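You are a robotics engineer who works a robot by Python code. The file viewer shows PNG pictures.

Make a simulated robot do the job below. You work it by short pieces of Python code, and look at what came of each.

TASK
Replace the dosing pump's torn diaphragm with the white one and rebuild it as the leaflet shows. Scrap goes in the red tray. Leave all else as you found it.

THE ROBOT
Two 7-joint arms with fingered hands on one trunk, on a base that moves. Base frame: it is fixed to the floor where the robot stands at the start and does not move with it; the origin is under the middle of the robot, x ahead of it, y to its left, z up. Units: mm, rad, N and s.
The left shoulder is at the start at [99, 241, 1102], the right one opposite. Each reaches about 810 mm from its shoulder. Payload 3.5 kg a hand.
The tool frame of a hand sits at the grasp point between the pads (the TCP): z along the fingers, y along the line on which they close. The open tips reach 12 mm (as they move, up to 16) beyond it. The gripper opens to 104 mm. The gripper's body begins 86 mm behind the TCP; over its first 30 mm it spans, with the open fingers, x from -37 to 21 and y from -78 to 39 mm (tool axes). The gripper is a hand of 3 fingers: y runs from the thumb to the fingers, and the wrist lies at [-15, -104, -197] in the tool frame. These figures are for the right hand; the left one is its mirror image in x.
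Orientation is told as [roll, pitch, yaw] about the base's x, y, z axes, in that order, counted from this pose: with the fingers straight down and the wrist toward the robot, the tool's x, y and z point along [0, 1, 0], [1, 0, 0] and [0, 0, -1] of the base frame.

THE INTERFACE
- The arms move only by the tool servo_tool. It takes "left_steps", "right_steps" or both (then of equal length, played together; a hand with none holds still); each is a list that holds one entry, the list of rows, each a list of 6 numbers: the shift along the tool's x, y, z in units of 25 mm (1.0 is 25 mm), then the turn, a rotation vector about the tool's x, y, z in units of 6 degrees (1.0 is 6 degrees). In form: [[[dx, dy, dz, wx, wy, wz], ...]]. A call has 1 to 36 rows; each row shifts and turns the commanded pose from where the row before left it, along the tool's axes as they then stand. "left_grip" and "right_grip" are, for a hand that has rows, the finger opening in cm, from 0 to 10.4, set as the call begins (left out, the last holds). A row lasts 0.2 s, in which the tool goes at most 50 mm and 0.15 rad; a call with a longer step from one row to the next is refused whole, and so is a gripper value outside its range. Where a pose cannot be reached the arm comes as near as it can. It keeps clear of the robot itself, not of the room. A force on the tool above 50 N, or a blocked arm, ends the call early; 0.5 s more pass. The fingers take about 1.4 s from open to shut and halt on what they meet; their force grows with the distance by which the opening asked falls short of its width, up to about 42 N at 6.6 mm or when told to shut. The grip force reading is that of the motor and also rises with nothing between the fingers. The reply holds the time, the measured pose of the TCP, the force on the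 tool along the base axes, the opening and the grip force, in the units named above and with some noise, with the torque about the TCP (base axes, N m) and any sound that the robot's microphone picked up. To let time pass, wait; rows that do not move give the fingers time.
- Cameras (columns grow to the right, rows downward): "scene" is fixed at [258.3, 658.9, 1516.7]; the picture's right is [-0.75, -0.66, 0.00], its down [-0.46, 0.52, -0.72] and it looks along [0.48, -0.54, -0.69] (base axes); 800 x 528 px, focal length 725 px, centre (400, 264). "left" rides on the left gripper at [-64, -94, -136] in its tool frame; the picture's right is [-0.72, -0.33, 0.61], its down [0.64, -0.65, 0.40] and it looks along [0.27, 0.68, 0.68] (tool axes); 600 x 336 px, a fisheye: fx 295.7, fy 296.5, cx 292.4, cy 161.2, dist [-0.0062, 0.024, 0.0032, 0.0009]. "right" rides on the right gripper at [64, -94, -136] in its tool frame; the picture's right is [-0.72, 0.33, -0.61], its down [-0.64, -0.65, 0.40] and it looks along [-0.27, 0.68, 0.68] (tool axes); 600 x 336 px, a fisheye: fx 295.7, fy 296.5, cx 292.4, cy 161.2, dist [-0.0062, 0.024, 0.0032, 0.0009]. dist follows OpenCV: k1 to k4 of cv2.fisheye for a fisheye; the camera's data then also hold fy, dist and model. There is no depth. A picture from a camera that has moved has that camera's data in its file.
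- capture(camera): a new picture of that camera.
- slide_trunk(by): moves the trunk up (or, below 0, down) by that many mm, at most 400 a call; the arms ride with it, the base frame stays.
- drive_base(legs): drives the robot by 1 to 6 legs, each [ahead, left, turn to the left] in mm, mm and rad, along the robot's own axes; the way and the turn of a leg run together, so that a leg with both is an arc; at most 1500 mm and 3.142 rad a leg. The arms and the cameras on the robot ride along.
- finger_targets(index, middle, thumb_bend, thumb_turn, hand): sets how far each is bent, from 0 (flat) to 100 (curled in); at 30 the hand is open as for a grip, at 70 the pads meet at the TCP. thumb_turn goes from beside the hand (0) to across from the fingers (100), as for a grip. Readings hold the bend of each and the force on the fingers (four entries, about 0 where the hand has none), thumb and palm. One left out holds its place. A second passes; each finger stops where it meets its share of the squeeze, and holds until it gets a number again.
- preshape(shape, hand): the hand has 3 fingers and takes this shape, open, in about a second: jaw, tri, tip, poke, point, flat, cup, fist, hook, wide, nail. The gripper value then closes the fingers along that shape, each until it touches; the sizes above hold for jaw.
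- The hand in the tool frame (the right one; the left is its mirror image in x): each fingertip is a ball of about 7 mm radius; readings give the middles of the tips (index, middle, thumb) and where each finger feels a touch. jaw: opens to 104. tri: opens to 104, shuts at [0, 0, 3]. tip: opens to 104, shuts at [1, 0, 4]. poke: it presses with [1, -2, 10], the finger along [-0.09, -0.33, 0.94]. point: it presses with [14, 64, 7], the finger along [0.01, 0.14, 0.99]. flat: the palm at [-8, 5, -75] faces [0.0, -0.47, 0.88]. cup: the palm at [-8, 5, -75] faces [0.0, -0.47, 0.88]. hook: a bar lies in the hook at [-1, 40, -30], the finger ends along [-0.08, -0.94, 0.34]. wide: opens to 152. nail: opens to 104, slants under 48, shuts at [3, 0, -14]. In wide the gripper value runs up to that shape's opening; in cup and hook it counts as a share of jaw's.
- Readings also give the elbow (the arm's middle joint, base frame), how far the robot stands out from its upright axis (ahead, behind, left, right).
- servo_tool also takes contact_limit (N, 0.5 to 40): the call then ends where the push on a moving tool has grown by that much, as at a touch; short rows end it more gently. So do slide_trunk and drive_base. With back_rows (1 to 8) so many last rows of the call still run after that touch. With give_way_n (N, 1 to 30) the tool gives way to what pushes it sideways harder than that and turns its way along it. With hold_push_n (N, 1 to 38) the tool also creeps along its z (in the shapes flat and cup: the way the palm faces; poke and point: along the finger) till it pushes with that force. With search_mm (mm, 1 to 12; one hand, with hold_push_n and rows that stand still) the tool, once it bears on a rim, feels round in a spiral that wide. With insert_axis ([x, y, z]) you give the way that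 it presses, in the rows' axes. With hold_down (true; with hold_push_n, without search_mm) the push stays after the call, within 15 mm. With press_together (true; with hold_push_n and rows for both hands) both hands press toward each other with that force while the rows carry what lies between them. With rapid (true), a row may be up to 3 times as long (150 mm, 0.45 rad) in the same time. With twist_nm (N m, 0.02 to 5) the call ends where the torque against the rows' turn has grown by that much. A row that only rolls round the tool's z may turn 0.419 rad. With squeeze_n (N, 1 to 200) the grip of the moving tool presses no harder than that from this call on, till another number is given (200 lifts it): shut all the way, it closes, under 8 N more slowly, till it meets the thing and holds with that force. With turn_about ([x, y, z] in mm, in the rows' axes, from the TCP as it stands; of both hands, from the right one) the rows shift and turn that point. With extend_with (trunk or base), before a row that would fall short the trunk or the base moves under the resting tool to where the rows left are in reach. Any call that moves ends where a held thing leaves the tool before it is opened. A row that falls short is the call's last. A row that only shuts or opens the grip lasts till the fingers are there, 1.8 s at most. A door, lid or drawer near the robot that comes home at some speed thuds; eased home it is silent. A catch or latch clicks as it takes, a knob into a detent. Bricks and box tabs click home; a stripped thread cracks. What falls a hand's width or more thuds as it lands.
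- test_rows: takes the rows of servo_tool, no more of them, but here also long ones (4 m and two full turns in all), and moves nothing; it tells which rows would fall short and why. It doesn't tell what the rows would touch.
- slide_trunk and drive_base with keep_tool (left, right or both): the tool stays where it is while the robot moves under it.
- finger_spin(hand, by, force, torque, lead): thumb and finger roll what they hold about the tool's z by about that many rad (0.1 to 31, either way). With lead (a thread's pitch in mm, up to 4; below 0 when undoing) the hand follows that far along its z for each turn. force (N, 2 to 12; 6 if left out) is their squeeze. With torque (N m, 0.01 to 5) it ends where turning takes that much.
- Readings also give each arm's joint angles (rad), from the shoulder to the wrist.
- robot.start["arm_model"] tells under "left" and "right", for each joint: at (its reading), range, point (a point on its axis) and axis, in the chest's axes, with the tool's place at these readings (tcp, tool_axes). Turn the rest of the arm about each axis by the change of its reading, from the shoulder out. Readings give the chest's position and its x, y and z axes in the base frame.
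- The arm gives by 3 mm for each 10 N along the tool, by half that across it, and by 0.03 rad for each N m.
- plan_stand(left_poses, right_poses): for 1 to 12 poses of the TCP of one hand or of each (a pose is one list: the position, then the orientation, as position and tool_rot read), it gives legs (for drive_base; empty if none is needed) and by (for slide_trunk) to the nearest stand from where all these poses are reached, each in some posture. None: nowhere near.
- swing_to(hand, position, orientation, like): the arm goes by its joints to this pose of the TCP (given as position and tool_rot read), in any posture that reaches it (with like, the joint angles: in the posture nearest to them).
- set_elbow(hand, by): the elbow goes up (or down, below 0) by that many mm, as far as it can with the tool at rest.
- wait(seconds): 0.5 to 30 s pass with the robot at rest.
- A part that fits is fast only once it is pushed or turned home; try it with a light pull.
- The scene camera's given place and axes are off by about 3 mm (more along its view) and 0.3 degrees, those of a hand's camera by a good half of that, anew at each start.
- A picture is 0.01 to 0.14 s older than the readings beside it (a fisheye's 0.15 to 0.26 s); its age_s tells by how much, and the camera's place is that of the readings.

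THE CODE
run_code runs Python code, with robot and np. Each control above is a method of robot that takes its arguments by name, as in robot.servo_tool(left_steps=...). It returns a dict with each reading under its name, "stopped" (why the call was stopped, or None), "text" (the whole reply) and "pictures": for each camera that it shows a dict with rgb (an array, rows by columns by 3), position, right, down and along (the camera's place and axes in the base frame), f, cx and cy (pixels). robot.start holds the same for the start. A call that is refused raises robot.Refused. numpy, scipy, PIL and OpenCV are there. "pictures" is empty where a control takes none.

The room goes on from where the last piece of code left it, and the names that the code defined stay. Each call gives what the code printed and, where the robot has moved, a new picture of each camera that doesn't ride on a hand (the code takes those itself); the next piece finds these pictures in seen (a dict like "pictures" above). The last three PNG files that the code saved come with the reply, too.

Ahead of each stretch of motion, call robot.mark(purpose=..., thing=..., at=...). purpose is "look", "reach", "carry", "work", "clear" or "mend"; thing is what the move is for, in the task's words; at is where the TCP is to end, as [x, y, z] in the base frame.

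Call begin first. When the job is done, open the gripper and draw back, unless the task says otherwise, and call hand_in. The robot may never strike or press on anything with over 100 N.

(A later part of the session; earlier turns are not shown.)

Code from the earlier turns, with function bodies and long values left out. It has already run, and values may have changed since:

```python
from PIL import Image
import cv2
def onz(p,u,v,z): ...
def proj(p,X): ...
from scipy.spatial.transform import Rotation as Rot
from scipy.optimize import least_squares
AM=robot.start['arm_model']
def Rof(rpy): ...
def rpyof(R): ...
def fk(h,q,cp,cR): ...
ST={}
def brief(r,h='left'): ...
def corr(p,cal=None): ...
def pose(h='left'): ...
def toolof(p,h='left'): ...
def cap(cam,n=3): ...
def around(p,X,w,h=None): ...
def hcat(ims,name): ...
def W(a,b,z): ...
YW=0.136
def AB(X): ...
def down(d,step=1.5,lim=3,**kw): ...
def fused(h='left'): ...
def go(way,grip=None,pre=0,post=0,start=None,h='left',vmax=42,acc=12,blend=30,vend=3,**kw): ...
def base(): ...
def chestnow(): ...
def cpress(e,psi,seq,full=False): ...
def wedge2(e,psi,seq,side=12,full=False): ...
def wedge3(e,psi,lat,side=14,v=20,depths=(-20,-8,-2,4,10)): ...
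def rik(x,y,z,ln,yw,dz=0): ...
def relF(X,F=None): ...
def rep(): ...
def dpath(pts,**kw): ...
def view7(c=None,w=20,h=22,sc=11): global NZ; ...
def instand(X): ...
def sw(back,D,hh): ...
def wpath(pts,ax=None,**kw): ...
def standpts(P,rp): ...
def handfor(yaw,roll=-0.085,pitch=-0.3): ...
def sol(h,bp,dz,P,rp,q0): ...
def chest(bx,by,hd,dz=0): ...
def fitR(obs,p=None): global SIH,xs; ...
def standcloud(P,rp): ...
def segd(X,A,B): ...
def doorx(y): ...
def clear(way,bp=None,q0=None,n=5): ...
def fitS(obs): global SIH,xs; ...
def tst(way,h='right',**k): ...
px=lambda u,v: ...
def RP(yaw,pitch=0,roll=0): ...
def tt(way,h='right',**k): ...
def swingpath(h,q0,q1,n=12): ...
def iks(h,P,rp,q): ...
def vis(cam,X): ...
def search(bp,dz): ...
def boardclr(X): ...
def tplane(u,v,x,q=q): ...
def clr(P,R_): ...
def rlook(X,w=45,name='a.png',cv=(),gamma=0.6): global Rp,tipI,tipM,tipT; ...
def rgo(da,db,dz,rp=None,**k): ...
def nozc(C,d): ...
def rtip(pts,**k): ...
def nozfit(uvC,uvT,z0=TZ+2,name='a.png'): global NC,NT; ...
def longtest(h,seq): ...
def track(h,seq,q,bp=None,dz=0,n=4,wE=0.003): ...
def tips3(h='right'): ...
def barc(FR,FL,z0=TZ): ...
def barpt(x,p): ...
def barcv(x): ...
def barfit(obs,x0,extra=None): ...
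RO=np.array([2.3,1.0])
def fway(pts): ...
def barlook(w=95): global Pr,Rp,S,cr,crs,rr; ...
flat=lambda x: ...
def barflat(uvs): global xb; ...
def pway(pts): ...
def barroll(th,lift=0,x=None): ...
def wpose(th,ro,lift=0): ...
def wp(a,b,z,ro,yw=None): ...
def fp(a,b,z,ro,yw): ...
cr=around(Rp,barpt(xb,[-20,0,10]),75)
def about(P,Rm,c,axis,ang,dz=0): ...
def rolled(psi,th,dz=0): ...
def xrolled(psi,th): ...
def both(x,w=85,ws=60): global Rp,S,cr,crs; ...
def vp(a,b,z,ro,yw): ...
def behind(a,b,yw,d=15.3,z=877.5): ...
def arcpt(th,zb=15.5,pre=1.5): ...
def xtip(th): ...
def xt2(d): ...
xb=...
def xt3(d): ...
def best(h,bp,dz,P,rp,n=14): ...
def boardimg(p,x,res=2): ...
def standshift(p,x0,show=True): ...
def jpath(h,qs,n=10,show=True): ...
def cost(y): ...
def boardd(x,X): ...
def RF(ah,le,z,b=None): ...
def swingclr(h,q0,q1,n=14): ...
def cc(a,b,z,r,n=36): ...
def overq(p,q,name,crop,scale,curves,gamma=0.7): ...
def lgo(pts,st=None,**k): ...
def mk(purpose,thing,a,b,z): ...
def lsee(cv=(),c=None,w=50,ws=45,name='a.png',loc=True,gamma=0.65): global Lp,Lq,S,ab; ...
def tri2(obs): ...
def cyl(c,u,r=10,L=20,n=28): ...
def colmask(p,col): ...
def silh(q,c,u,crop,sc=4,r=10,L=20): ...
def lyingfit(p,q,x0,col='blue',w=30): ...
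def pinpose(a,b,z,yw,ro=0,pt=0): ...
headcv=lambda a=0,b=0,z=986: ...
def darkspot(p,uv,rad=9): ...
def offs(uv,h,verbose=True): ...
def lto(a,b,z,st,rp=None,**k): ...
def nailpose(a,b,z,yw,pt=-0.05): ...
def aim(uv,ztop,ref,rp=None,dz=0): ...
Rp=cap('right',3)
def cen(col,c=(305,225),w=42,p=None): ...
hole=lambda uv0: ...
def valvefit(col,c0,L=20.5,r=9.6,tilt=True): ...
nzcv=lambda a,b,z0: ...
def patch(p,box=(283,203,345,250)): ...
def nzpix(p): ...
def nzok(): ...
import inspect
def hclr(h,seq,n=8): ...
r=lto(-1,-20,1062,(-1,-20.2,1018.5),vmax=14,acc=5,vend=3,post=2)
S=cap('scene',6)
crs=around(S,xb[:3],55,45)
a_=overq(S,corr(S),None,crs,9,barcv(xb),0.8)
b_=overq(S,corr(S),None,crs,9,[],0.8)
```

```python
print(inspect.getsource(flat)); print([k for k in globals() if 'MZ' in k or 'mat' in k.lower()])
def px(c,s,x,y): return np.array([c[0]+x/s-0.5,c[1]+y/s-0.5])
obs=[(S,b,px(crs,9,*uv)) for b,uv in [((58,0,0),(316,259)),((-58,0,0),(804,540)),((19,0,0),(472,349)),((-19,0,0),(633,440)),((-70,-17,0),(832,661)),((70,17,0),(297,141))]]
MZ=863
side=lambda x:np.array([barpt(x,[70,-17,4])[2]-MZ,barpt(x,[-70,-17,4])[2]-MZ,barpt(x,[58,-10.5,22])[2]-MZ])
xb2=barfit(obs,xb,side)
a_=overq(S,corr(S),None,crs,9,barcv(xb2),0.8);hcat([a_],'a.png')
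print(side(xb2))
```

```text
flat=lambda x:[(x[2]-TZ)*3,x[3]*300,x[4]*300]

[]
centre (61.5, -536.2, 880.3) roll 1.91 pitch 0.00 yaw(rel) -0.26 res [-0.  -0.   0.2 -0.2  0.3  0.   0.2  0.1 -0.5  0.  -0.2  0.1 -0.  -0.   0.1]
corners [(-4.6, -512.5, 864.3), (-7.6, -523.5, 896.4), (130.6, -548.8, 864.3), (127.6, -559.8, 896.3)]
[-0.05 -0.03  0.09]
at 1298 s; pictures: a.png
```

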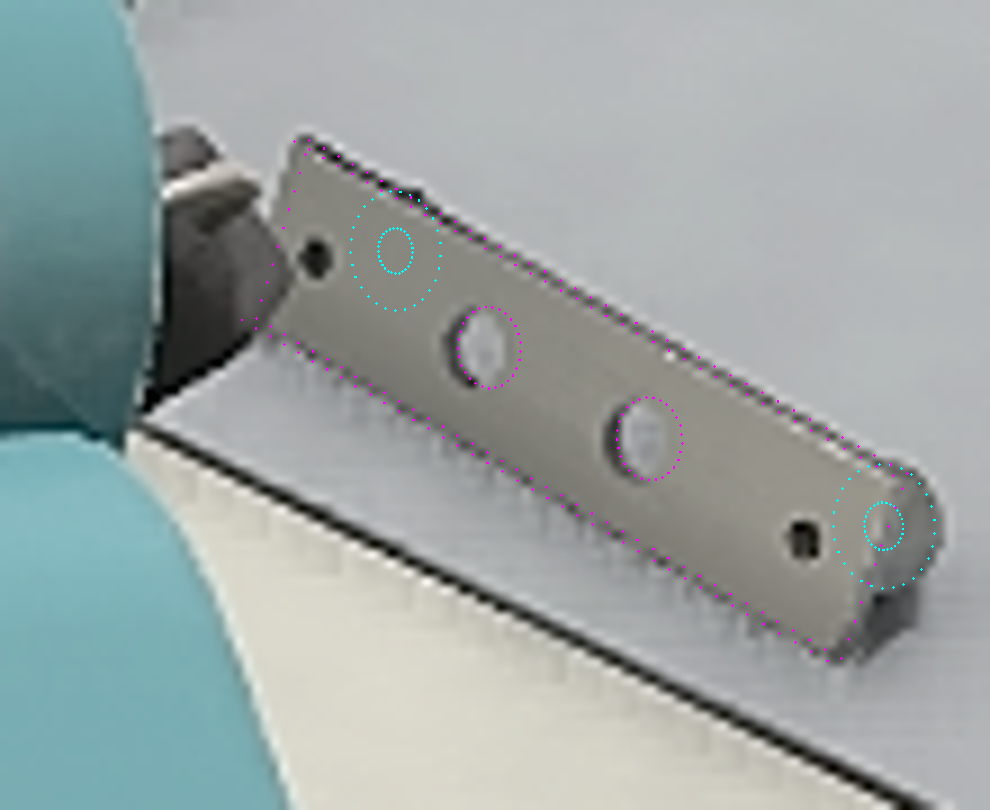

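```python
xb=xb2
print(np.array(AM['right']['range']).T, ST['right_joint angles'], AB(ST['right_elbow']), fused('right'))
Rb=Rot.from_euler('xyz',xb[3:6]).as_matrix()
# tool axes for the pinch: y = -bar z (thumb on the feet side), z = -bar y
def pinchpose(x,yb=2.0,back=0):
    Rb=Rot.from_euler('xyz',x[3:6]).as_matrix();Y=-Rb[:,2];Z=-Rb[:,1];X=np.cross(Y,Z);R=np.stack([X,Y,Z],1)
    return barpt(x,[0,yb,2])-R@np.array([-2,-0.5,3.5+back]),rpyof(R)
Pp,rpp=pinchpose(xb);print(AB(Pp),rpp,RP(YW+np.pi/2-0.26,-0.34))
for q,m,E in best('right',base(),0,Pp,rpp): print('pick',q.round(2),round(m,2),AB(E))
LV=RP(YW,-np.pi/2)
q0=np.array([0.91,0.29,-0.82,1.9,-1.33,-1.07,1.3]);res=[]
for dz in (0,-50,-100):
  for bx in (-50,0,50,100):
    for by in (100,200,300,400):
      for hd in (0.0,0.2,0.4,0.6):
        o=[sol('right',(bx,by,hd),dz,W(a,0,z),LV,q0) for a,z in ((-4,1026),(-60,1050))]
        if max(k[1] for k in o)<1.5: res.append((round(min(k[2].min() for k in o),2),dz,bx,by,hd,o[0][0].round(2).tolist(),AB(o[0][3])))
res.sort(reverse=True)
for dz in (0,-50,-100):
    for r_ in [r_ for r_ in res if r_[1]==dz][:8]: print(r_)
```

```text
[[-1.15 -0.4  -2.57  0.03 -2.86 -2.01 -3.  ]
 [ 2.97  2.57  2.57  2.51  2.86  2.01  3.  ]] [0.466, 2.309, -0.202, 1.89, -0.086, 0.997, 2.089] (-586.5, -868.0, 1300.8) (array([ 553.49, -457.47, 1112.08]), array([ 0.1 , -0.19,  0.8 ]))
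(58.7, -538.8, 885.0) [ 0.   -0.34  1.45] [-0.   -0.34  1.45]
pick [ 1.62  0.27 -1.44  0.88 -0.85  1.04  1.91] 0.67 (-239.0, -773.5, 1052.8)
pick [ 1.42  0.19 -0.92  0.88  1.78 -1.24 -1.12] 0.59 (-242.6, -753.7, 1007.6)
pick [ 2.01  0.11 -2.48  0.88 -2.74 -0.93 -1.75] 0.08 (-225.3, -738.7, 1142.8)
pick [ 2.03 -0.4   2.55  0.88  1.74  1.42  1.11] 0.0 (-214.4, -618.7, 1143.0)
code480:10: UserWarning: Gimbal lock detected. Setting third angle to zero since it is not possible to uniquely determine all angles.
  LV=RP(YW,-np.pi/2)
(np.float64(0.65), 0, -50, 200, 0.6, [0.8, 0.37, -0.69, 1.62, -1.52, -1.07, 1.61], (-332.8, -256.9, 871.4))
(np.float64(0.64), 0, 0, 300, 0.2, [0.95, 0.24, -1.06, 1.62, -1.45, -1.09, 1.68], (-338.8, -256.1, 885.6))
(np.float64(0.63), 0, -50, 400, 0.0, [1.11, 0.23, -1.14, 1.39, -1.45, -0.96, 2.0], (-403.0, -209.0, 919.2))
(np.float64(0.62), 0, -50, 300, 0.2, [1.06, 0.22, -1.08, 1.41, -1.44, -1.07, 1.83], (-365.2, -241.6, 909.8))
(np.float64(0.6), 0, 0, 400, 0.0, [0.98, 0.28, -1.1, 1.63, -1.45, -0.97, 1.83], (-380.9, -227.8, 893.5))
(np.float64(0.59), 0, -50, 200, 0.4, [1.05, 0.19, -1.01, 1.34, -1.45, -1.16, 1.74], (-336.0, -260.0, 908.5))
(np.float64(0.58), 0, 0, 200, 0.4, [0.95, 0.19, -1.0, 1.53, -1.48, -1.19, 1.6], (-307.5, -271.4, 885.1))
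(np.float64(0.58), 0, -50, 300, 0.4, [0.81, 0.41, -0.77, 1.67, -1.49, -0.99, 1.7], (-359.8, -240.9, 874.9))
(np.float64(0.64), -50, -50, 400, 0.0, [1.16, 0.24, -1.04, 1.57, -1.33, -0.89, 1.77], (-387.4, -217.2, 868.7))
(np.float64(0.64), -50, -50, 300, 0.2, [1.13, 0.24, -1.01, 1.59, -1.32, -1.02, 1.62], (-346.1, -246.9, 861.9))
(np.float64(0.61), -50, -50, 200, 0.4, [1.12, 0.22, -0.95, 1.53, -1.36, -1.11, 1.54], (-316.1, -262.8, 860.4))
(np.float64(0.58), -50, -50, 100, 0.6, [1.14, 0.2, -0.87, 1.4, -1.41, -1.17, 1.52], (-299.2, -271.2, 865.9))
(np.float64(0.57), -50, 0, 200, 0.4, [1.03, 0.2, -0.95, 1.7, -1.39, -1.16, 1.4], (-285.3, -269.0, 839.3))
(np.float64(0.53), -50, 0, 100, 0.6, [1.06, 0.17, -0.88, 1.56, -1.44, -1.22, 1.38], (-267.5, -276.3, 846.3))
(np.float64(0.5), -50, 0, 300, 0.2, [1.03, 0.24, -1.0, 1.78, -1.33, -1.06, 1.47], (-316.8, -256.3, 839.4))
(np.float64(0.5), -50, -50, 200, 0.6, [0.85, 0.36, -0.6, 1.79, -1.41, -1.0, 1.4], (-317.7, -248.3, 819.8))
(np.float64(0.59), -100, -50, 200, 0.4, [1.21, 0.22, -0.89, 1.67, -1.24, -1.1, 1.35], (-292.5, -258.7, 818.4))
(np.float64(0.57), -100, -50, 100, 0.6, [1.22, 0.21, -0.82, 1.56, -1.31, -1.15, 1.33], (-277.6, -265.3, 822.2))
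(np.float64(0.54), -100, -50, 400, 0.0, [1.26, 0.25, -0.99, 1.71, -1.15, -0.88, 1.55], (-363.9, -222.6, 827.7))
(np.float64(0.54), -100, -50, 300, 0.2, [1.23, 0.24, -0.95, 1.73, -1.18, -1.01, 1.42], (-321.5, -246.8, 820.8))
(np.float64(0.52), -100, 0, 100, 0.6, [1.16, 0.17, -0.84, 1.7, -1.34, -1.21, 1.2], (-243.9, -266.0, 805.2))
(np.float64(0.49), -100, 0, 200, 0.4, [1.14, 0.19, -0.91, 1.83, -1.27, -1.16, 1.21], (-258.8, -260.2, 799.4))
(np.float64(0.45), -100, 50, 100, 0.6, [1.11, 0.12, -0.89, 1.81, -1.39, -1.28, 1.09], (-211.0, -262.8, 791.7))
(np.float64(0.45), -100, 0, 300, 0.0, [1.39, 0.04, -1.24, 1.65, -1.12, -1.17, 1.49], (-299.4, -268.1, 853.2))
at 1298 s; pictures: none, as the robot has not moved
```

```python
print(ST['right_fingertips'],ST['right_finger_gap'],[k for k in ST if k.startswith('right')], ST.get('right_finger bends'))
Ph,rph=pinchpose(xb,back=48)
P0,rp0=fused('right');print(AB(P0),AB(Ph))
qh=iks('right',Ph,rph,[1.62,0.27,-1.44,0.88,-0.85,1.04,1.91])
print(swingclr('right',np.array(ST['right_joint angles']),qh))
Pm=pinchpose(xb,back=130)[0]
longtest('right',[(Pm,rph),(Ph,rph),(Pp,rpp)])
track('right',[(P0,rp0),(Pm,rph),(Ph,rph),(Pp,rpp)],ST['right_joint angles'],n=8,wE=0.02)
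```

```text
[[6.5, 30.2, 4.5], [-10.5, 29.0, 3.7], [-0.2, -29.6, 3.2]] 44.2 ['right_position', 'right_tool_rot', 'right_wrist_force', 'right_ft_torque', 'right_finger_gap', 'right_finger_force', 'right_shape', 'right_bend', 'right_finger forces', 'right_fingertips', 'right_joint angles', 'right_elbow', "right joints allow a turn about the tool's z of", 'right_mean force', 'right_touch'] None
(-223.2, -815.6, 1112.1) (54.6, -554.2, 930.3)
err 0.0 [ 1.72  0.33 -1.47  0.96 -0.8   1.06  1.98] margin 0.73 elbow (-242.4, -793.7, 1079.0)
{'board': 198, 'low': 896, 'off': 156, 'L': 614, 'dq': np.float64(1.98)}
6 right hand would fall short: row 4, 5, 6 (row 4: joint 1, 2 at its end (1 is at the shoulder); short by 49.0 mm and 0.087 rad; another posture of the arm reaches the last pose; with extend_with the robot looks for a place from which the rows are in reach)
(-223.2, -815.6, 1112.1) err 0.0 [ 0.47  2.3  -0.21  1.89 -0.09  1.    2.09] margin 0.26 elbow (-585.8, -869.5, 1298.5)
(47.5, -580.6, 1007.6) err 33.1 [-1.15  2.57  1.41  1.29 -0.55  0.87  2.  ] margin 0.0 elbow (-289.0, -851.1, 1148.0)
(54.6, -554.2, 930.3) err 51.8 [-1.15  2.57  1.19  1.43 -0.38  0.6   1.82] margin 0.0 elbow (-289.1, -852.5, 1142.0)
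(58.7, -538.8, 885.0) err 70.2 [-1.15  2.57  1.09  1.51 -0.25  0.45  1.68] margin 0.0 elbow (-289.5, -853.5, 1139.1)
at 1298 s; pictures: scene
```

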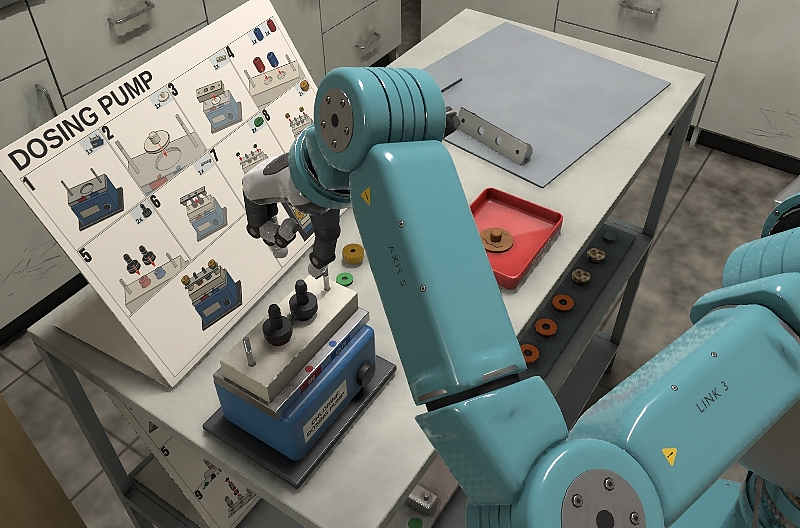

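```python
Pm=pinchpose(xb,back=105)[0]
qm=iks('right',Pm,rph,qh);q0=np.array(ST['right_joint angles']);print(swingclr('right',q0,qm))
cp,cR=chestnow()
for s in np.linspace(0,1,9):
    p,R,pts=fk('right',q0+(qm-q0)*s,cp,cR);print(round(s,2),'tcp',AB(p),'wrist',AB(pts[5]),'elbow',AB(pts[3]),pts[3].round(),pts[5].round())
print(ST['stands out'])
```

```text
err 0.0 [ 1.84  0.37 -1.5   0.97 -0.73  1.12  2.02] margin 0.78 elbow (-248.2, -804.9, 1111.5)
{'board': 231, 'low': 940, 'off': 143, 'L': 574, 'dq': np.float64(1.93)}
0.0 tcp (-221.1, -816.3, 1112.1) wrist (-311.3, -929.3, 1282.9) elbow (-584.2, -869.2, 1298.0) [ 204. -562. 1298.] [ 483. -583. 1283.]
0.12 tcp (-216.3, -871.7, 1105.2) wrist (-338.6, -997.7, 1243.8) elbow (-603.7, -908.9, 1232.4) [ 190. -604. 1232.] [ 465. -654. 1244.]
0.25 tcp (-198.0, -902.6, 1075.1) wrist (-335.6, -1041.8, 1183.5) elbow (-594.4, -937.4, 1163.7) [ 204. -631. 1164.] [ 475. -697. 1183.]
0.38 tcp (-160.6, -901.8, 1035.8) wrist (-298.3, -1056.3, 1120.7) elbow (-557.7, -953.0, 1102.9) [ 242. -641. 1103.] [ 514. -706. 1121.]
0.5 tcp (-108.6, -868.1, 1001.4) wrist (-233.3, -1039.5, 1072.9) elbow (-499.4, -954.0, 1059.4) [ 300. -634. 1059.] [ 576. -680. 1073.]
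0.62 tcp (-53.1, -806.6, 980.0) wrist (-154.4, -993.1, 1051.0) elbow (-428.8, -939.5, 1039.2) [ 368. -610. 1039.] [ 647. -623. 1051.]
0.75 tcp (-5.5, -728.1, 972.6) wrist (-77.5, -922.1, 1057.7) elbow (-356.7, -909.1, 1043.8) [ 435. -569. 1044.] [ 713. -542. 1058.]
0.88 tcp (28.3, -646.0, 975.1) wrist (-16.1, -833.6, 1088.6) elbow (-293.6, -863.6, 1070.1) [ 491. -515. 1070.] [ 761. -446. 1089.]
1.0 tcp (49.7, -572.5, 984.0) wrist (21.7, -735.0, 1135.2) elbow (-248.2, -804.9, 1111.5) [ 527. -450. 1111.] [ 784. -343. 1135.]
[489.0, 240.0, 601.0, 538.0]
at 1298 s; pictures: none, as the robot has not moved
```

```python
for uv in [(700,143),(750,156),(799,168),(420,40),(330,100)]: print(uv,onz(corr(S),*uv,0).round())
print(AB(onz(corr(S),705,72,860.5)),AB(onz(corr(S),467,10,860.5)))
```

```text
(700, 143) [  926. -1703.     0.]
(750, 156) [  757. -1742.     0.]
(799, 168) [  600. -1783.     0.]
(420, 40) [ 2218. -1648.     0.]
(330, 100) [ 2159. -1032.     0.]
(-155.4, -948.7, 860.5) (330.8, -942.4, 860.5)
at 1298 s; pictures: none, as the robot has not moved
```

```python
robot.mark(purpose='reach',thing='clamp bar',at=[float(v) for v in Pp])
r=brief(robot.swing_to(hand='right',position=[float(v) for v in Pm],orientation=[float(v) for v in rph],like=[float(v) for v in qm]),'right')
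print(r['right_joint angles'])
assert r['stopped'] is None
r=go([(Ph,rph)],grip=2.4,h='right',vmax=18,acc=6,post=2)
both(xb)
```

```text
t 1301.8 stop: None | P [787.8, -178.3, 984.7] rot [-0.001, -0.339, 1.455] F [0.2, 0.2, 0.2] T [0.03, -0.03, 0.0] gap 44.2 gf 0.0 
    tips [[6.5, 30.2, 4.5], [-10.9, 29.4, 4.3], [-0.2, -29.6, 3.2]] ff [0.1, 0.1, 0.0, 0.1, 0.1, 0.0]
    > stops so far: 1
[1.812, 0.363, -1.47, 0.953, -0.766, 1.141, 2.021]
t 1303.4 stop: None | P [793.5, -157.4, 931.5] rot [0.003, -0.336, 1.454] F [-0.2, 0.3, 0.7] T [0.0, -0.01, -0.02] gap 23.2 gf 0.1 
    tips [[6.1, 19.6, 4.0], [-11.3, 19.2, 4.7], [0.1, -20.7, 3.0]] ff [0.0, 0.0, 0.0, 0.0, 0.0, 0.0]
    > left_mean force: [-0.02, 0.07, -0.14]
    > right_mean force: [-0.03, 0.2, -0.15]
    > right joints allow a turn about the tool's z of: [0.698, -0.349]
    > stops so far: 1
    rows 6 camP [ 791.8 -158.2  930.6] [0.002, -0.3378, 1.456] q [1.721, 0.311, -1.482, 0.918, -0.785, 1.072, 1.958] elbow [530.2, -430.7, 1081.4]
[(55.7, -532.7, 933.8), (72.5, -537.3, 932.9), (51.6, -571.3, 921.4)]
(133, 147, 303, 317) 5.294117647058823 (429, 69, 549, 189) 7
at 1303 s; pictures: scene, a.png, b.png
```

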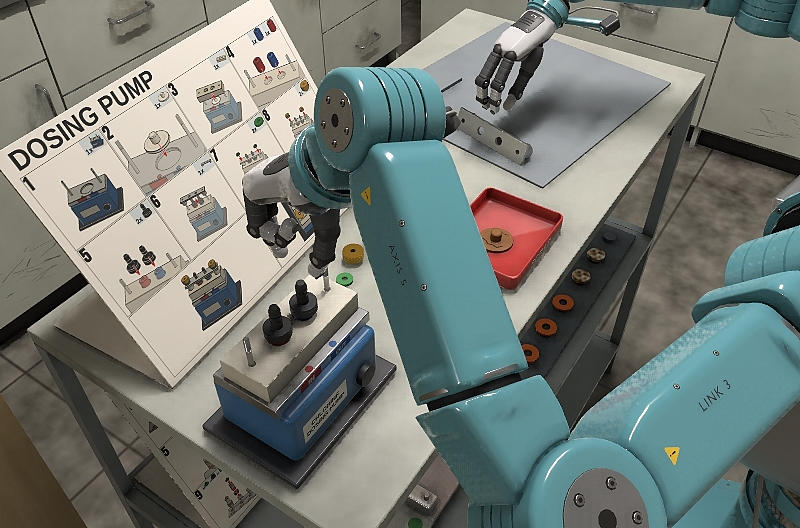

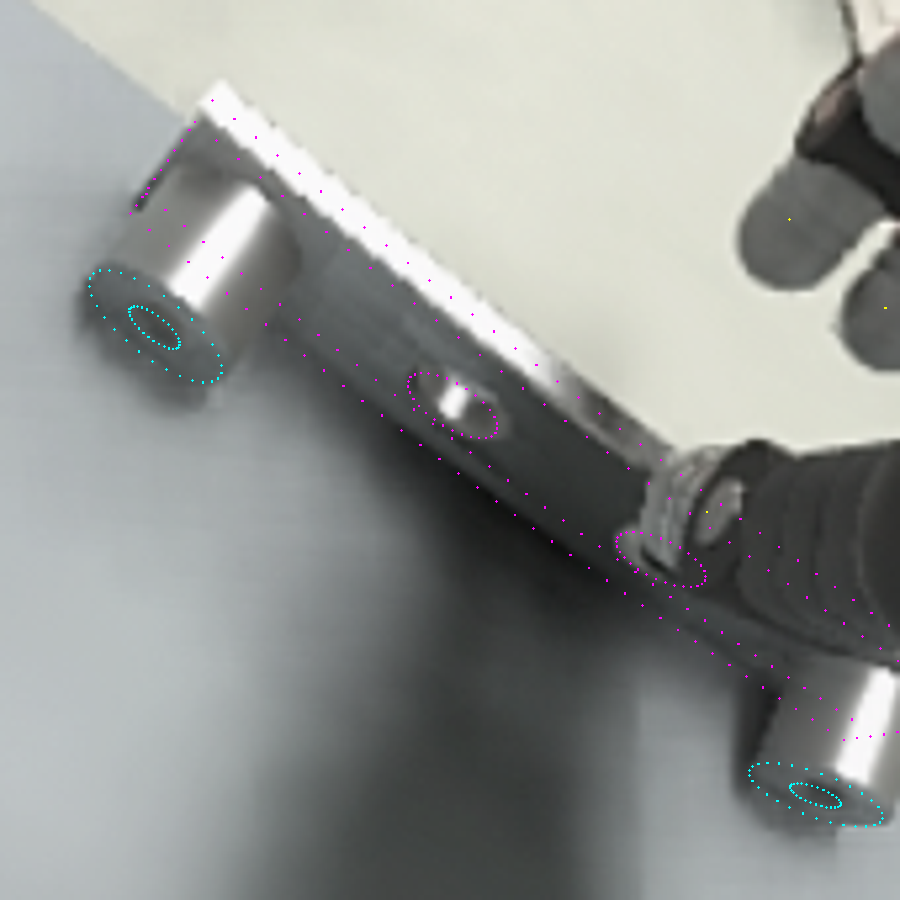

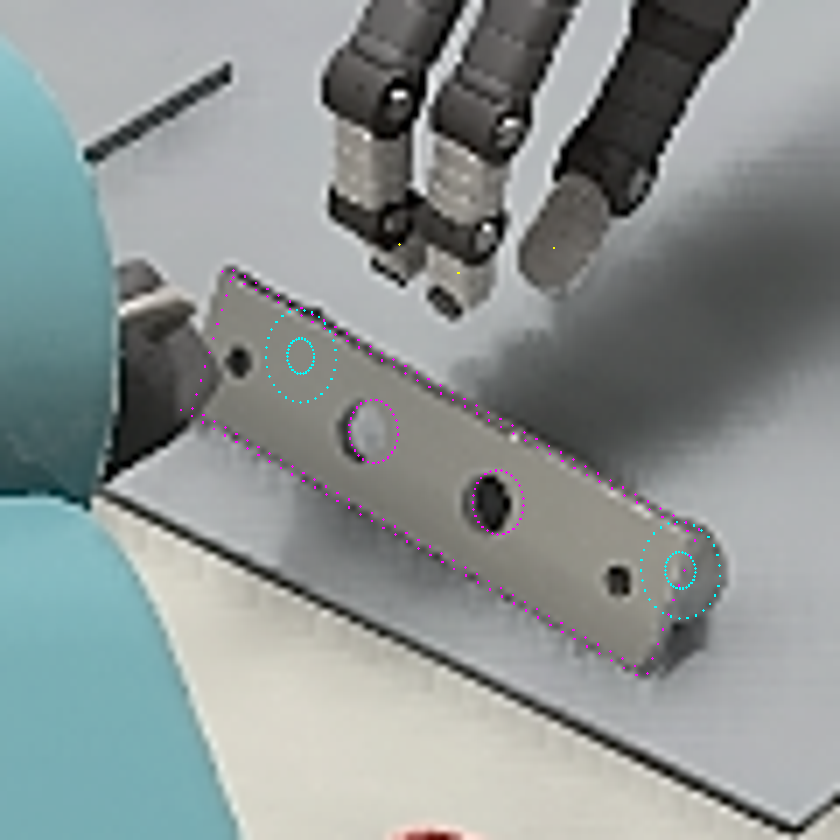

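```python
im=overq(Rp,corr(Rp),None,(140,155,240,235),9,[],0.6);im2=overq(Rp,corr(Rp),None,(240,235,340,315),9,[],0.6);hcat([im,im2],'a.png')
Image.fromarray((255*(Rp['rgb']/255.)**0.7).astype(np.uint8)).resize((1500,840),Image.LANCZOS).save('r.png')
```

```text
at 1303 s; pictures: a.png, r.png
```

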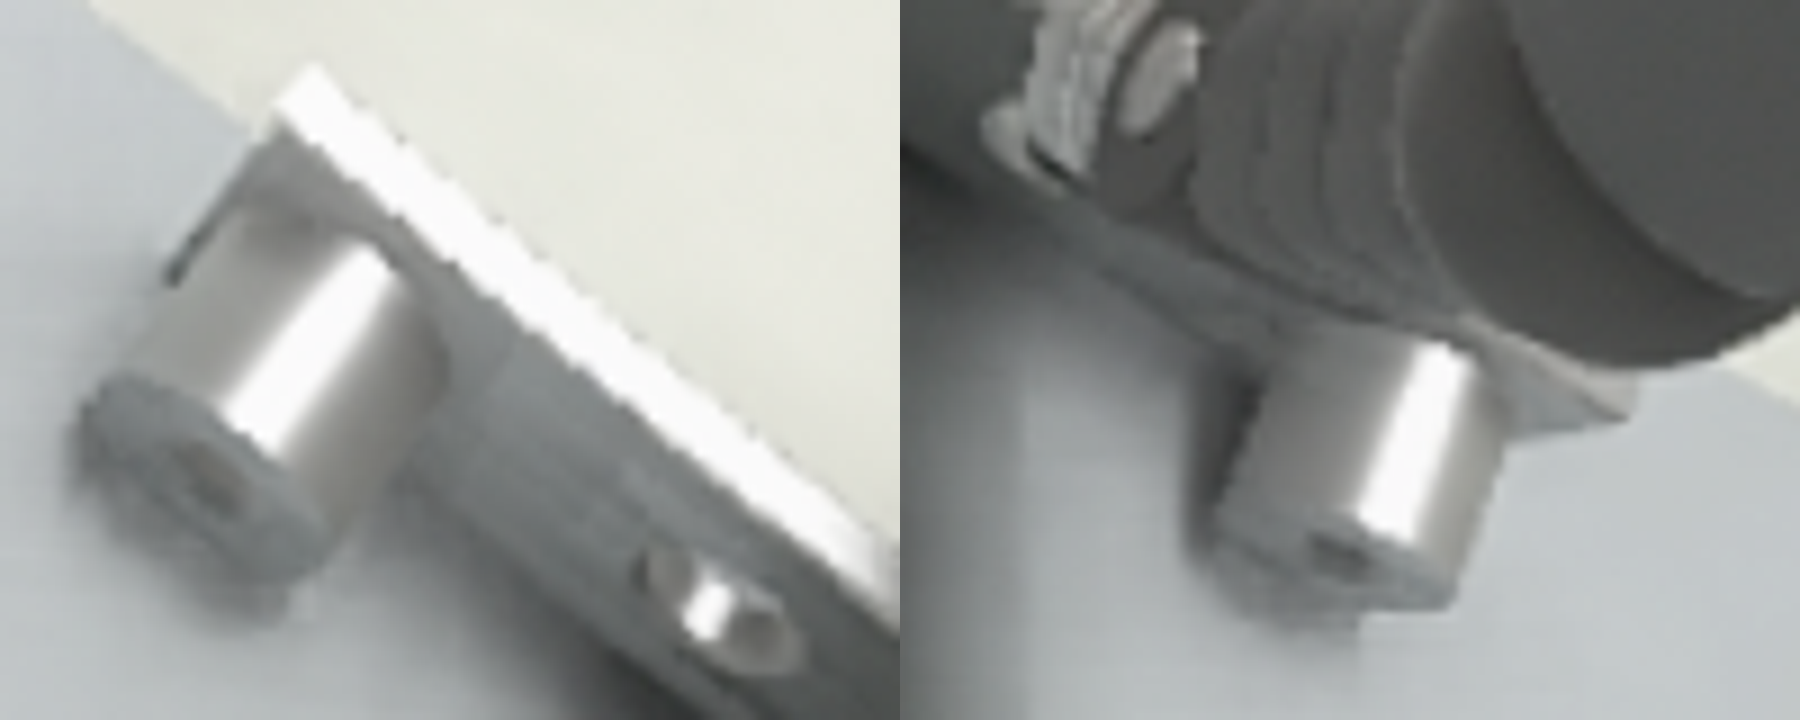

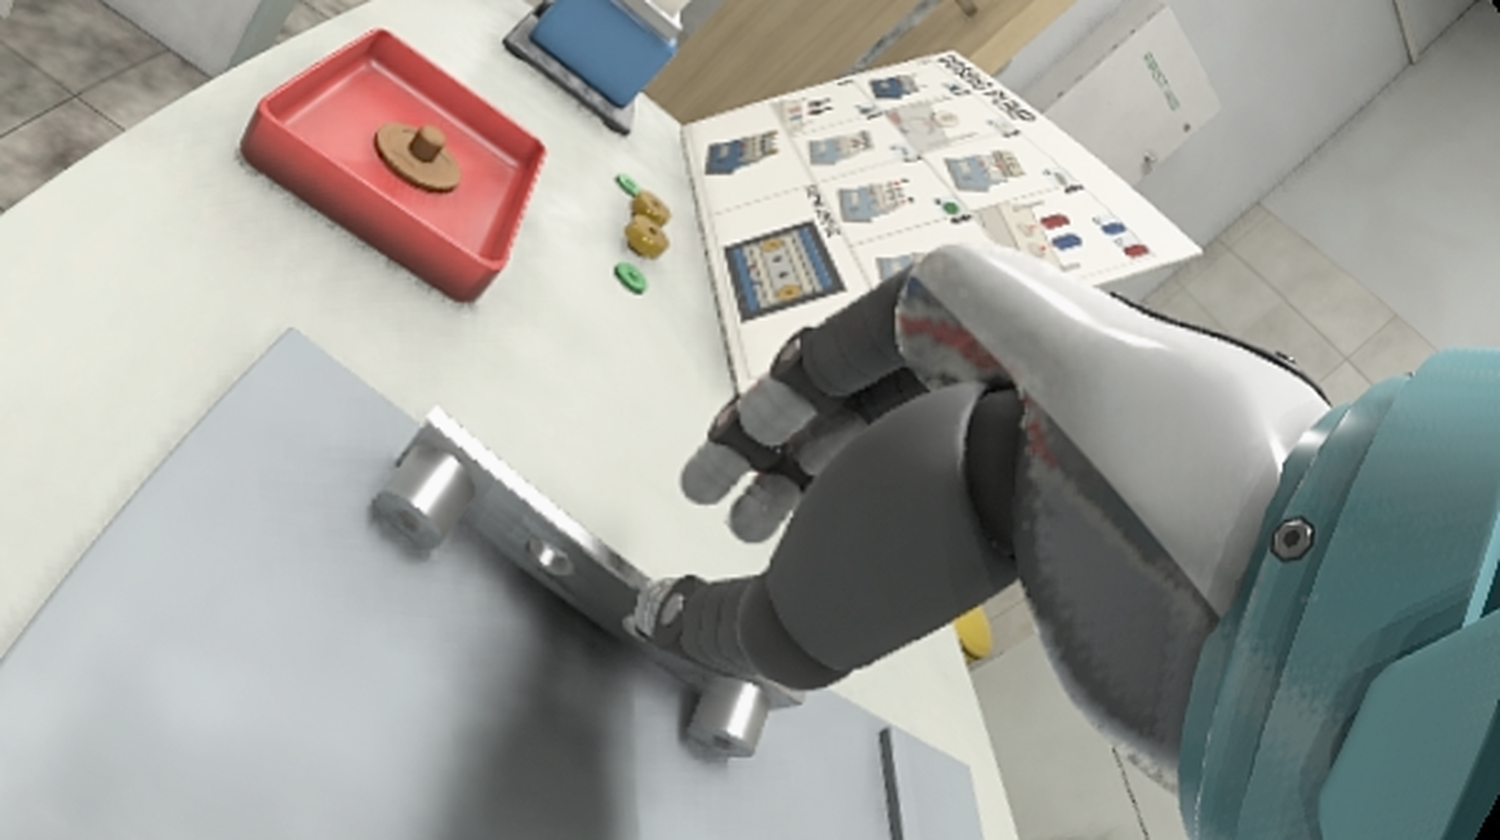

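```python
c1=(140,155);c2=(240,235)
oR=[((-1,1,0,'c'),px(c1,9,313,62)),((-1,1,1,'c'),px(c1,9,274,108)),((-1,-1,1,'c'),px(c1,9,166,275)),((-58,0,2,'h'),px(c1,9,205,477)),((-19,0,1,'h'),px(c1,9,722,608)),((58,0,2,'h'),px(c2,9,445,550)),((1,1,1,'c'),px(c2,9,732,418))]
c0=(428,92)
oS=[((58,0,0,'h'),px(c0,9,316,259)),((-58,0,0,'h'),px(c0,9,804,540)),((19,0,0,'h'),px(c0,9,472,349)),((-19,0,0,'h'),px(c0,9,633,440)),((-1,-1,0,'c'),px(c0,9,832,661)),((1,1,0,'c'),px(c0,9,297,141))]
def bp_(k,d): 
    z=[0,d[2],d[3]][k[2]]
    return [k[0]*d[0],k[1]*d[1],z] if k[3]=='c' else [k[0],k[1],z]
def f(y):
    x=y[:6];d=y[6:10];o=y[10:13]
    e=[proj(corr(Rp),barpt(x,bp_(k,d)))[0]+RO-uv for k,uv in oR]+[proj(corr(S),barpt(x,bp_(k,d))+o)[0]-uv for k,uv in oS]
    lo=[barpt(x,[s*70,-d[1],d[2]])[2] for s in (-1,1)]+[barpt(x,[58,-11.5,d[3]])[2]]
    return np.r_[np.concatenate(e)/0.4,(lo[0]-lo[1])*2,(lo[0]-lo[2]),(lo[0]-863)/1.5,o/1.5,(d-[70,17,4,22])/3]
s=least_squares(f,np.r_[xb,70,17,4,22,0,0,0]);y=s.x;print(AB(y[:3]),y[3:5].round(3),round(y[5]-YW,3),'dims',y[6:10].round(1),'scene off',y[10:].round(1),(s.fun[:26]*0.4).round(1),s.fun[26:29].round(1))
print(AB(pinchpose(y[:6])[0]),AB(Pp),AB(toolof(Rp)[0]),AB(fused('right')[0]))
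```

```text
(60.1, -534.2, 882.2) [ 1.9 -0. ] -0.259 dims [70.5 17.   5.3 23.7] scene off [ 0.5 -0.1 -0.5] [ 0.1  0.2  0.   0.4 -0.2  0.   0.3 -0.4 -0.3 -0.5 -0.3  0.4  0.2 -0.  -0.2 -0.1  0.4 -0.1  0.2  0.   0.3  0.1 -0.   0.3 -0.7 -0.2] [-0.7  0.4  0.8]
(57.4, -536.8, 886.9) (58.7, -538.8, 885.0) (65.7, -554.8, 940.2) (56.5, -553.4, 931.1)
at 1303 s; pictures: none, as the robot has not moved
```

```python
xb=y[:6].copy();BT,BH=5.2,23.5
def barcv(x,full=True):
    t=np.linspace(0,2*np.pi,30);s=np.linspace(-1,1,40)
    A_=[[k*58+rad*np.cos(a),rad*np.sin(a),BH] for k in (-1,1) for rad in (11.5,4) for a in t]
    B_=[[70.5*u,17*k,z] for k in (-1,1) for u in s for z in (0,BT)]+[[70.5*k,17*u,z] for k in (-1,1) for u in s[::4] for z in (0,BT)]
    C_=[[k*19+7*np.cos(a),7*np.sin(a),z] for k in (-1,1) for a in t for z in (0,BT)]+[[k*58+4*np.cos(a),4*np.sin(a),0] for k in (-1,1) for a in t]
    return [np.array([barpt(x,p) for p in c]) for c in (A_,B_,C_)]
def pinchpose(x,yb=2.0,back=0):
    Rb=Rot.from_euler('xyz',x[3:6]).as_matrix();Y=-Rb[:,2];Z=-Rb[:,1];X=np.cross(Y,Z);R=np.stack([X,Y,Z],1)
    return barpt(x,[0,yb,BT/2])-R@np.array([-2,-0.5,3.5+back]),rpyof(R)
def Rq(p):
    q=corr(p);q['cx']=q['cx']+RO[0];q['cy']=q['cy']+RO[1];return q
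def both(x,w=100,ws=60,gamma=0.65,cv0=()):
    global Rp,S,cr,crs
    Rp=cap('right',4);S=cap('scene',4);tp=tips3();cv=barcv(x)+[np.array(tp)]+list(cv0);print('tips',[AB(t) for t in tp])
    cr=around(Rp,barpt(x,[-12,0,10]),w);crs=around(S,barpt(x,[0,0,10]),ws);print(cr,450/w,crs,450/ws)
    hcat([overq(Rp,Rq(Rp),None,cr,450/w,cv,gamma),overq(S,corr(S),None,crs,450/ws,cv,gamma)],'a.png')
Pp,rpp=pinchpose(xb,yb=1.5)
r=go([(pinchpose(xb,back=26)[0],rpp),(Pp,rpp)],grip=1.9,h='right',start=pose('right'),vmax=8,acc=4,vend=2,post=2,blend=6,contact_limit=4)
both(xb,w=115)
Rb=Rot.from_euler('xyz',xb[3:6]).as_matrix();print([((t-xb[:3])@Rb).round(1) for t in tips3()])
```

```text
t 1306.0 stop: None | P [792.5, -140.8, 887.6] rot [-0.009, -0.333, 1.447] F [-0.2, 0.1, 0.4] T [0.0, -0.01, 0.0] gap 17.7 gf 0.0 
    tips [[6.0, 16.8, 5.0], [-11.4, 16.2, 4.3], [0.0, -17.9, 3.2]] ff [0.1, 0.0, 0.0, 0.0, 0.0, 0.0]
    > left_mean force: [0.07, 0.0, -0.05]
    > right_mean force: [-0.03, -0.18, -0.13]
    > right joints allow a turn about the tool's z of: [0.698, -0.349]
    > stops so far: 1
    rows 8 camP [ 791.2 -140.6  885.8] [-0.005, -0.3329, 1.4488] q [1.648, 0.276, -1.497, 0.911, -0.81, 0.995, 1.92] elbow [531.2, -418.6, 1061.4]
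tips [(57.0, -517.9, 887.4), (73.6, -523.3, 888.0), (54.0, -551.7, 877.8)]
(143, 103, 373, 333) 3.9130434782608696 (433, 74, 553, 194) 7.5
[array([ -7.2,   0.1, -15.9]), array([ 10.2,   0.9, -15.1]), array([-1.5,  1.9, 18.9])]
at 1306 s; pictures: scene, a.png
```

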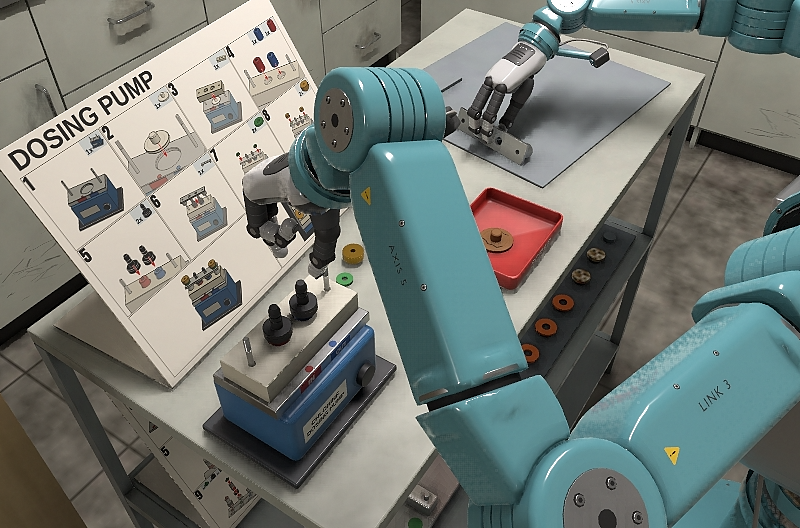

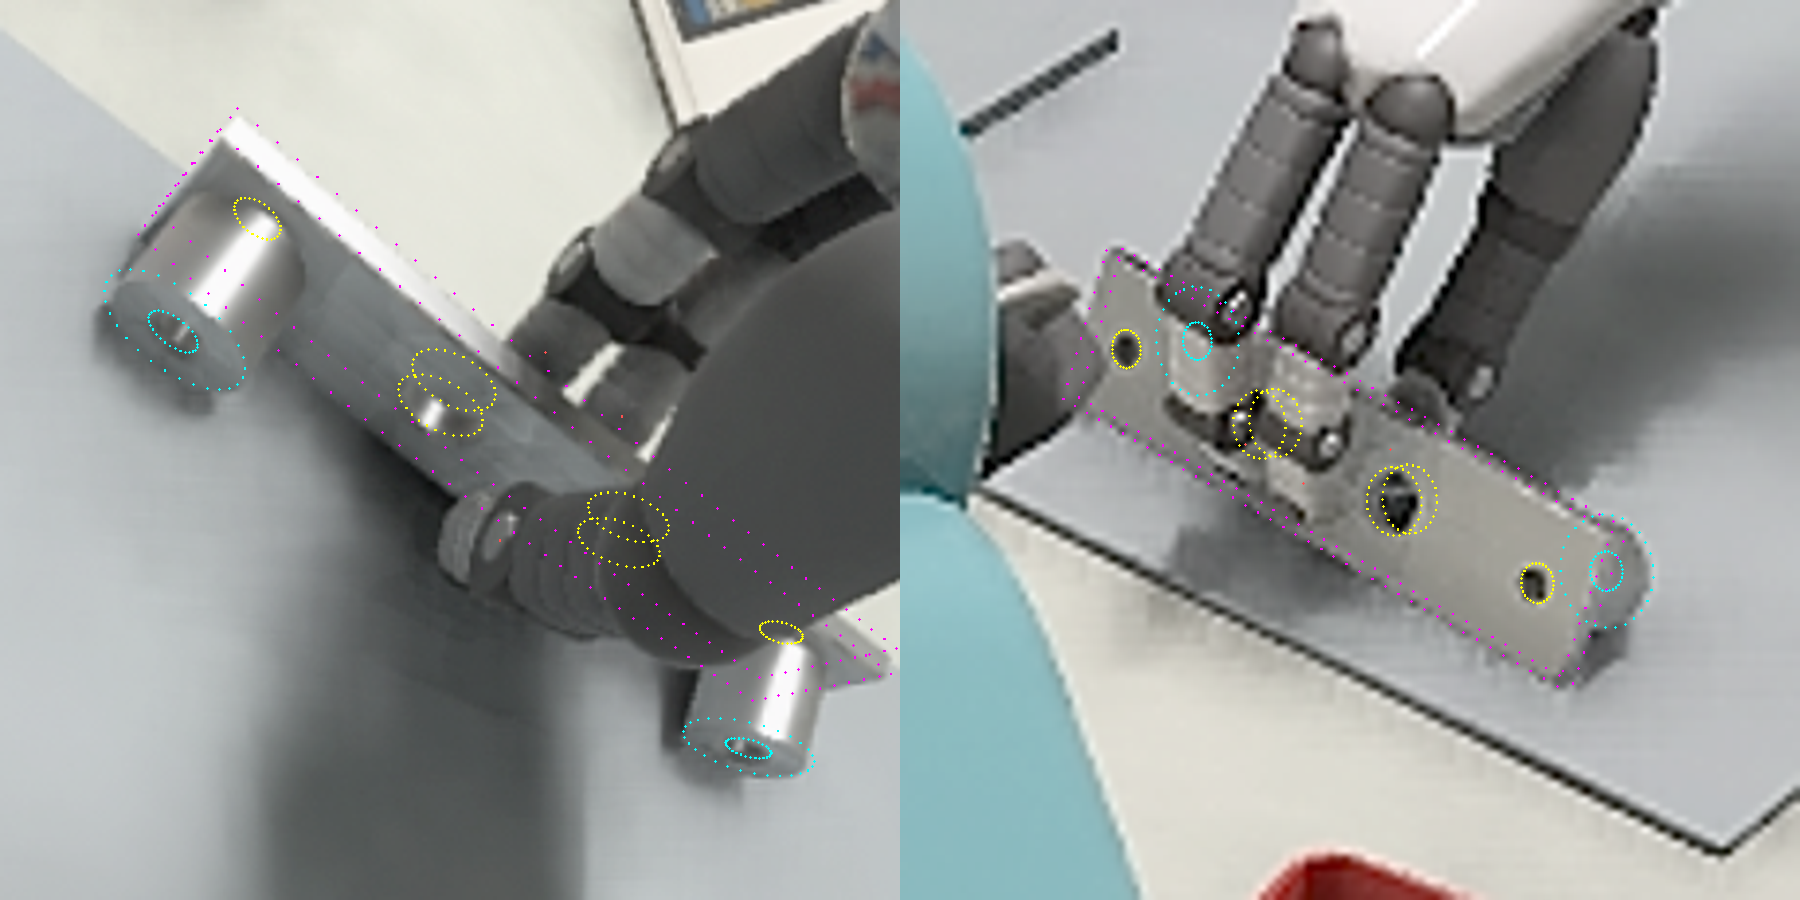

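```python
r=brief(robot.servo_tool(right_steps=[[[0]*6]],right_grip=0,squeeze_n=28),'right')
r=brief(robot.wait(seconds=0.5),'right')
both(xb,w=115)
print([((t-xb[:3])@Rb).round(1) for t in tips3()])
```

```text
t 1307.6 stop: None | P [793.0, -140.7, 887.4] rot [-0.009, -0.335, 1.447] F [0.3, 0.2, 0.1] T [0.02, 0.03, -0.01] gap 0.5 gf 27.7 
    tips [[6.3, 6.4, 3.5], [-10.3, 6.5, 2.7], [0.1, -8.0, 2.8]] ff [17.6, 8.9, 0.1, 0.1, 26.5, 0.0]
    > left_mean force: [-0.05, 0.07, -0.13]
    > right_mean force: [0.05, 0.11, 0.15]
    > right_touch: [[6.5, 3.1, 3.9], [-11.3, 3.4, 3.5], [0.0, -3.2, 2.8]]
    > right joints allow a turn about the tool's z of: [0.698, -0.349]
    > stops so far: 1
t 1308.1 stop: None | P [792.9, -140.7, 887.5] rot [-0.007, -0.335, 1.446] F [0.7, 1.0, 0.0] T [0.01, 0.05, -0.01] gap 0.2 gf 28.2 
    tips [[6.3, 6.4, 3.5], [-10.3, 6.5, 2.7], [0.1, -8.0, 2.8]] ff [18.4, 8.5, 0.1, 0.0, 26.8, 0.0]
    > left_mean force: [0.18, 0.16, 0.25]
    > right_mean force: [0.71, -0.03, -0.21]
    > right_touch: [[6.0, 1.7, 4.3], [-11.4, 2.7, 2.7], [0.3, -3.3, 2.8]]
    > stops so far: 1
tips [(54.3, -527.9, 885.2), (70.2, -532.4, 886.1), (56.6, -542.8, 881.2)]
(143, 102, 373, 332) 3.9130434782608696 (433, 74, 553, 194) 7.5
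[array([-7.3,  1.4, -5.4]), array([ 9.3,  2.3, -5.3]), array([-1.2,  2.1,  9.1])]
at 1308 s; pictures: scene, a.png
```

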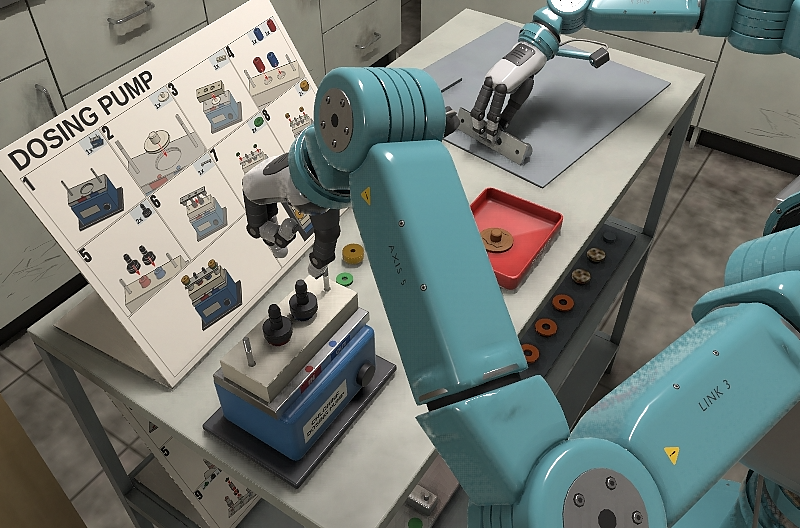

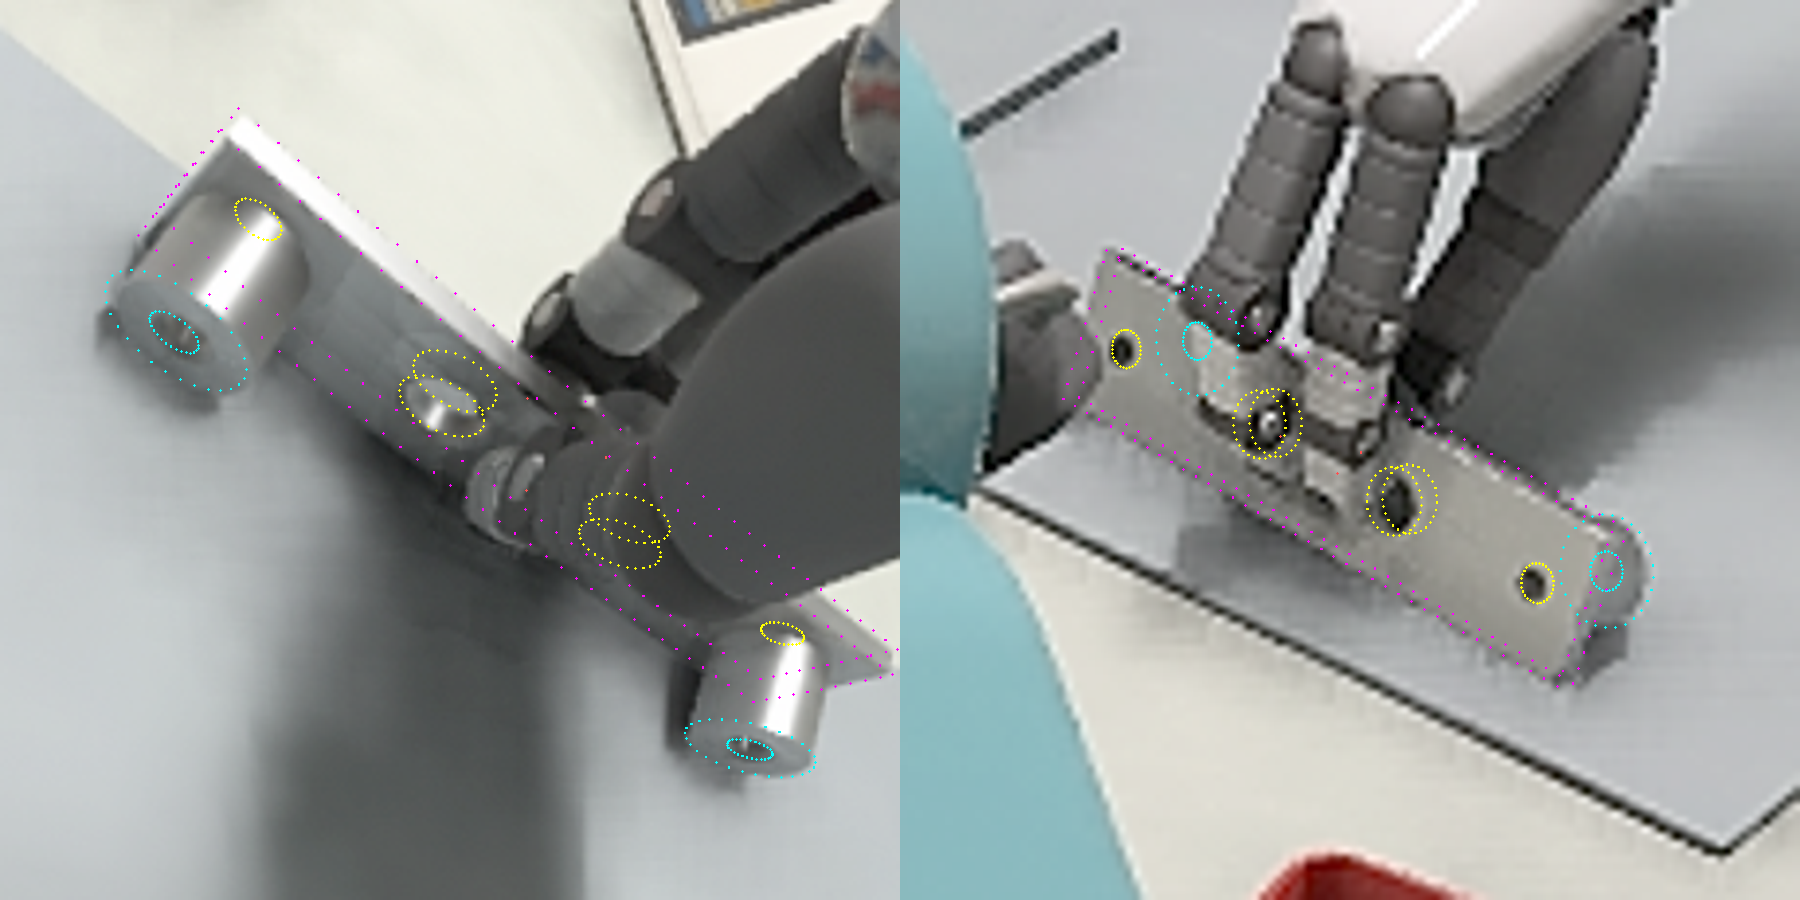

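```python
def inhand(x):
    P,rp=pose('right');R=Rof(rp);return R.T@(x[:3]-P),R.T@Rot.from_euler('xyz',x[3:6]).as_matrix()
def barnow(ih=None,pr=None):
    ih=ih or IH;P,rp=pr or pose('right');R=Rof(rp);return np.r_[P+R@ih[0],Rot.from_matrix(R@ih[1]).as_euler('xyz')]
IH=inhand(xb);Rp0=Rp
def drift(p=None):
    p=p or cap('right',3);out=[]
    for box in [(165,165,215,205),(310,275,360,310),(240,185,275,220)]:
        g=lambda im:cv2.cvtColor(im['rgb'],cv2.COLOR_RGB2GRAY)[box[1]:box[3],box[0]:box[2]].astype(np.float32)
        (dx,dy),rs=cv2.phaseCorrelate(g(Rp0),g(p),cv2.createHanningWindow((box[2]-box[0],box[3]-box[1]),cv2.CV_32F));out.append((round(dx,1),round(dy,1),round(rs,2)))
    print('   drift',out,'gf',ST['right_finger_force']);return out
robot.mark(purpose='carry',thing='clamp bar',at=[float(v) for v in W(-5,0,1028)])
P,rp=fused('right')
r=go([(P+[0,0,15],rp)],h='right',vmax=5,acc=3,vend=2,post=3)
drift();both(barnow(),w=115)
```

```text
t 1309.6 stop: None | P [791.3, -141.7, 901.5] rot [-0.007, -0.333, 1.448] F [0.9, -0.1, -2.7] T [-0.01, 0.03, 0.02] gap 0.2 gf 27.5 
    tips [[6.3, 6.4, 3.5], [-10.3, 6.5, 2.7], [0.1, -8.0, 2.8]] ff [17.4, 8.5, 0.1, 0.0, 27.0, 0.0]
    > left_mean force: [0.12, -0.13, 0.16]
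    > right_mean force: [-0.03, 0.08, -2.95]
    > right_touch: [[6.3, 2.2, 4.4], [-11.0, 3.2, 2.9], [0.2, -4.1, 3.3]]
    > right joints allow a turn about the tool's z of: [0.698, -0.349]
    > stops so far: 1
    rows 4 camP [ 791.4 -140.3  900.1] [-0.0044, -0.3332, 1.4503] q [1.674, 0.284, -1.497, 0.929, -0.808, 1.004, 1.946] elbow [530.9, -424.7, 1068.3]
   drift [(-1.0, 1.6, 0.97), (0.4, -1.0, 0.76), (-0.7, 0.6, 1.05)] gf 27.5
tips [(53.5, -528.0, 899.5), (69.4, -532.5, 900.4), (55.8, -543.0, 895.5)]
(143, 102, 373, 332) 3.9130434782608696 (433, 66, 553, 186) 7.5
at 1310 s; pictures: scene, a.png
```

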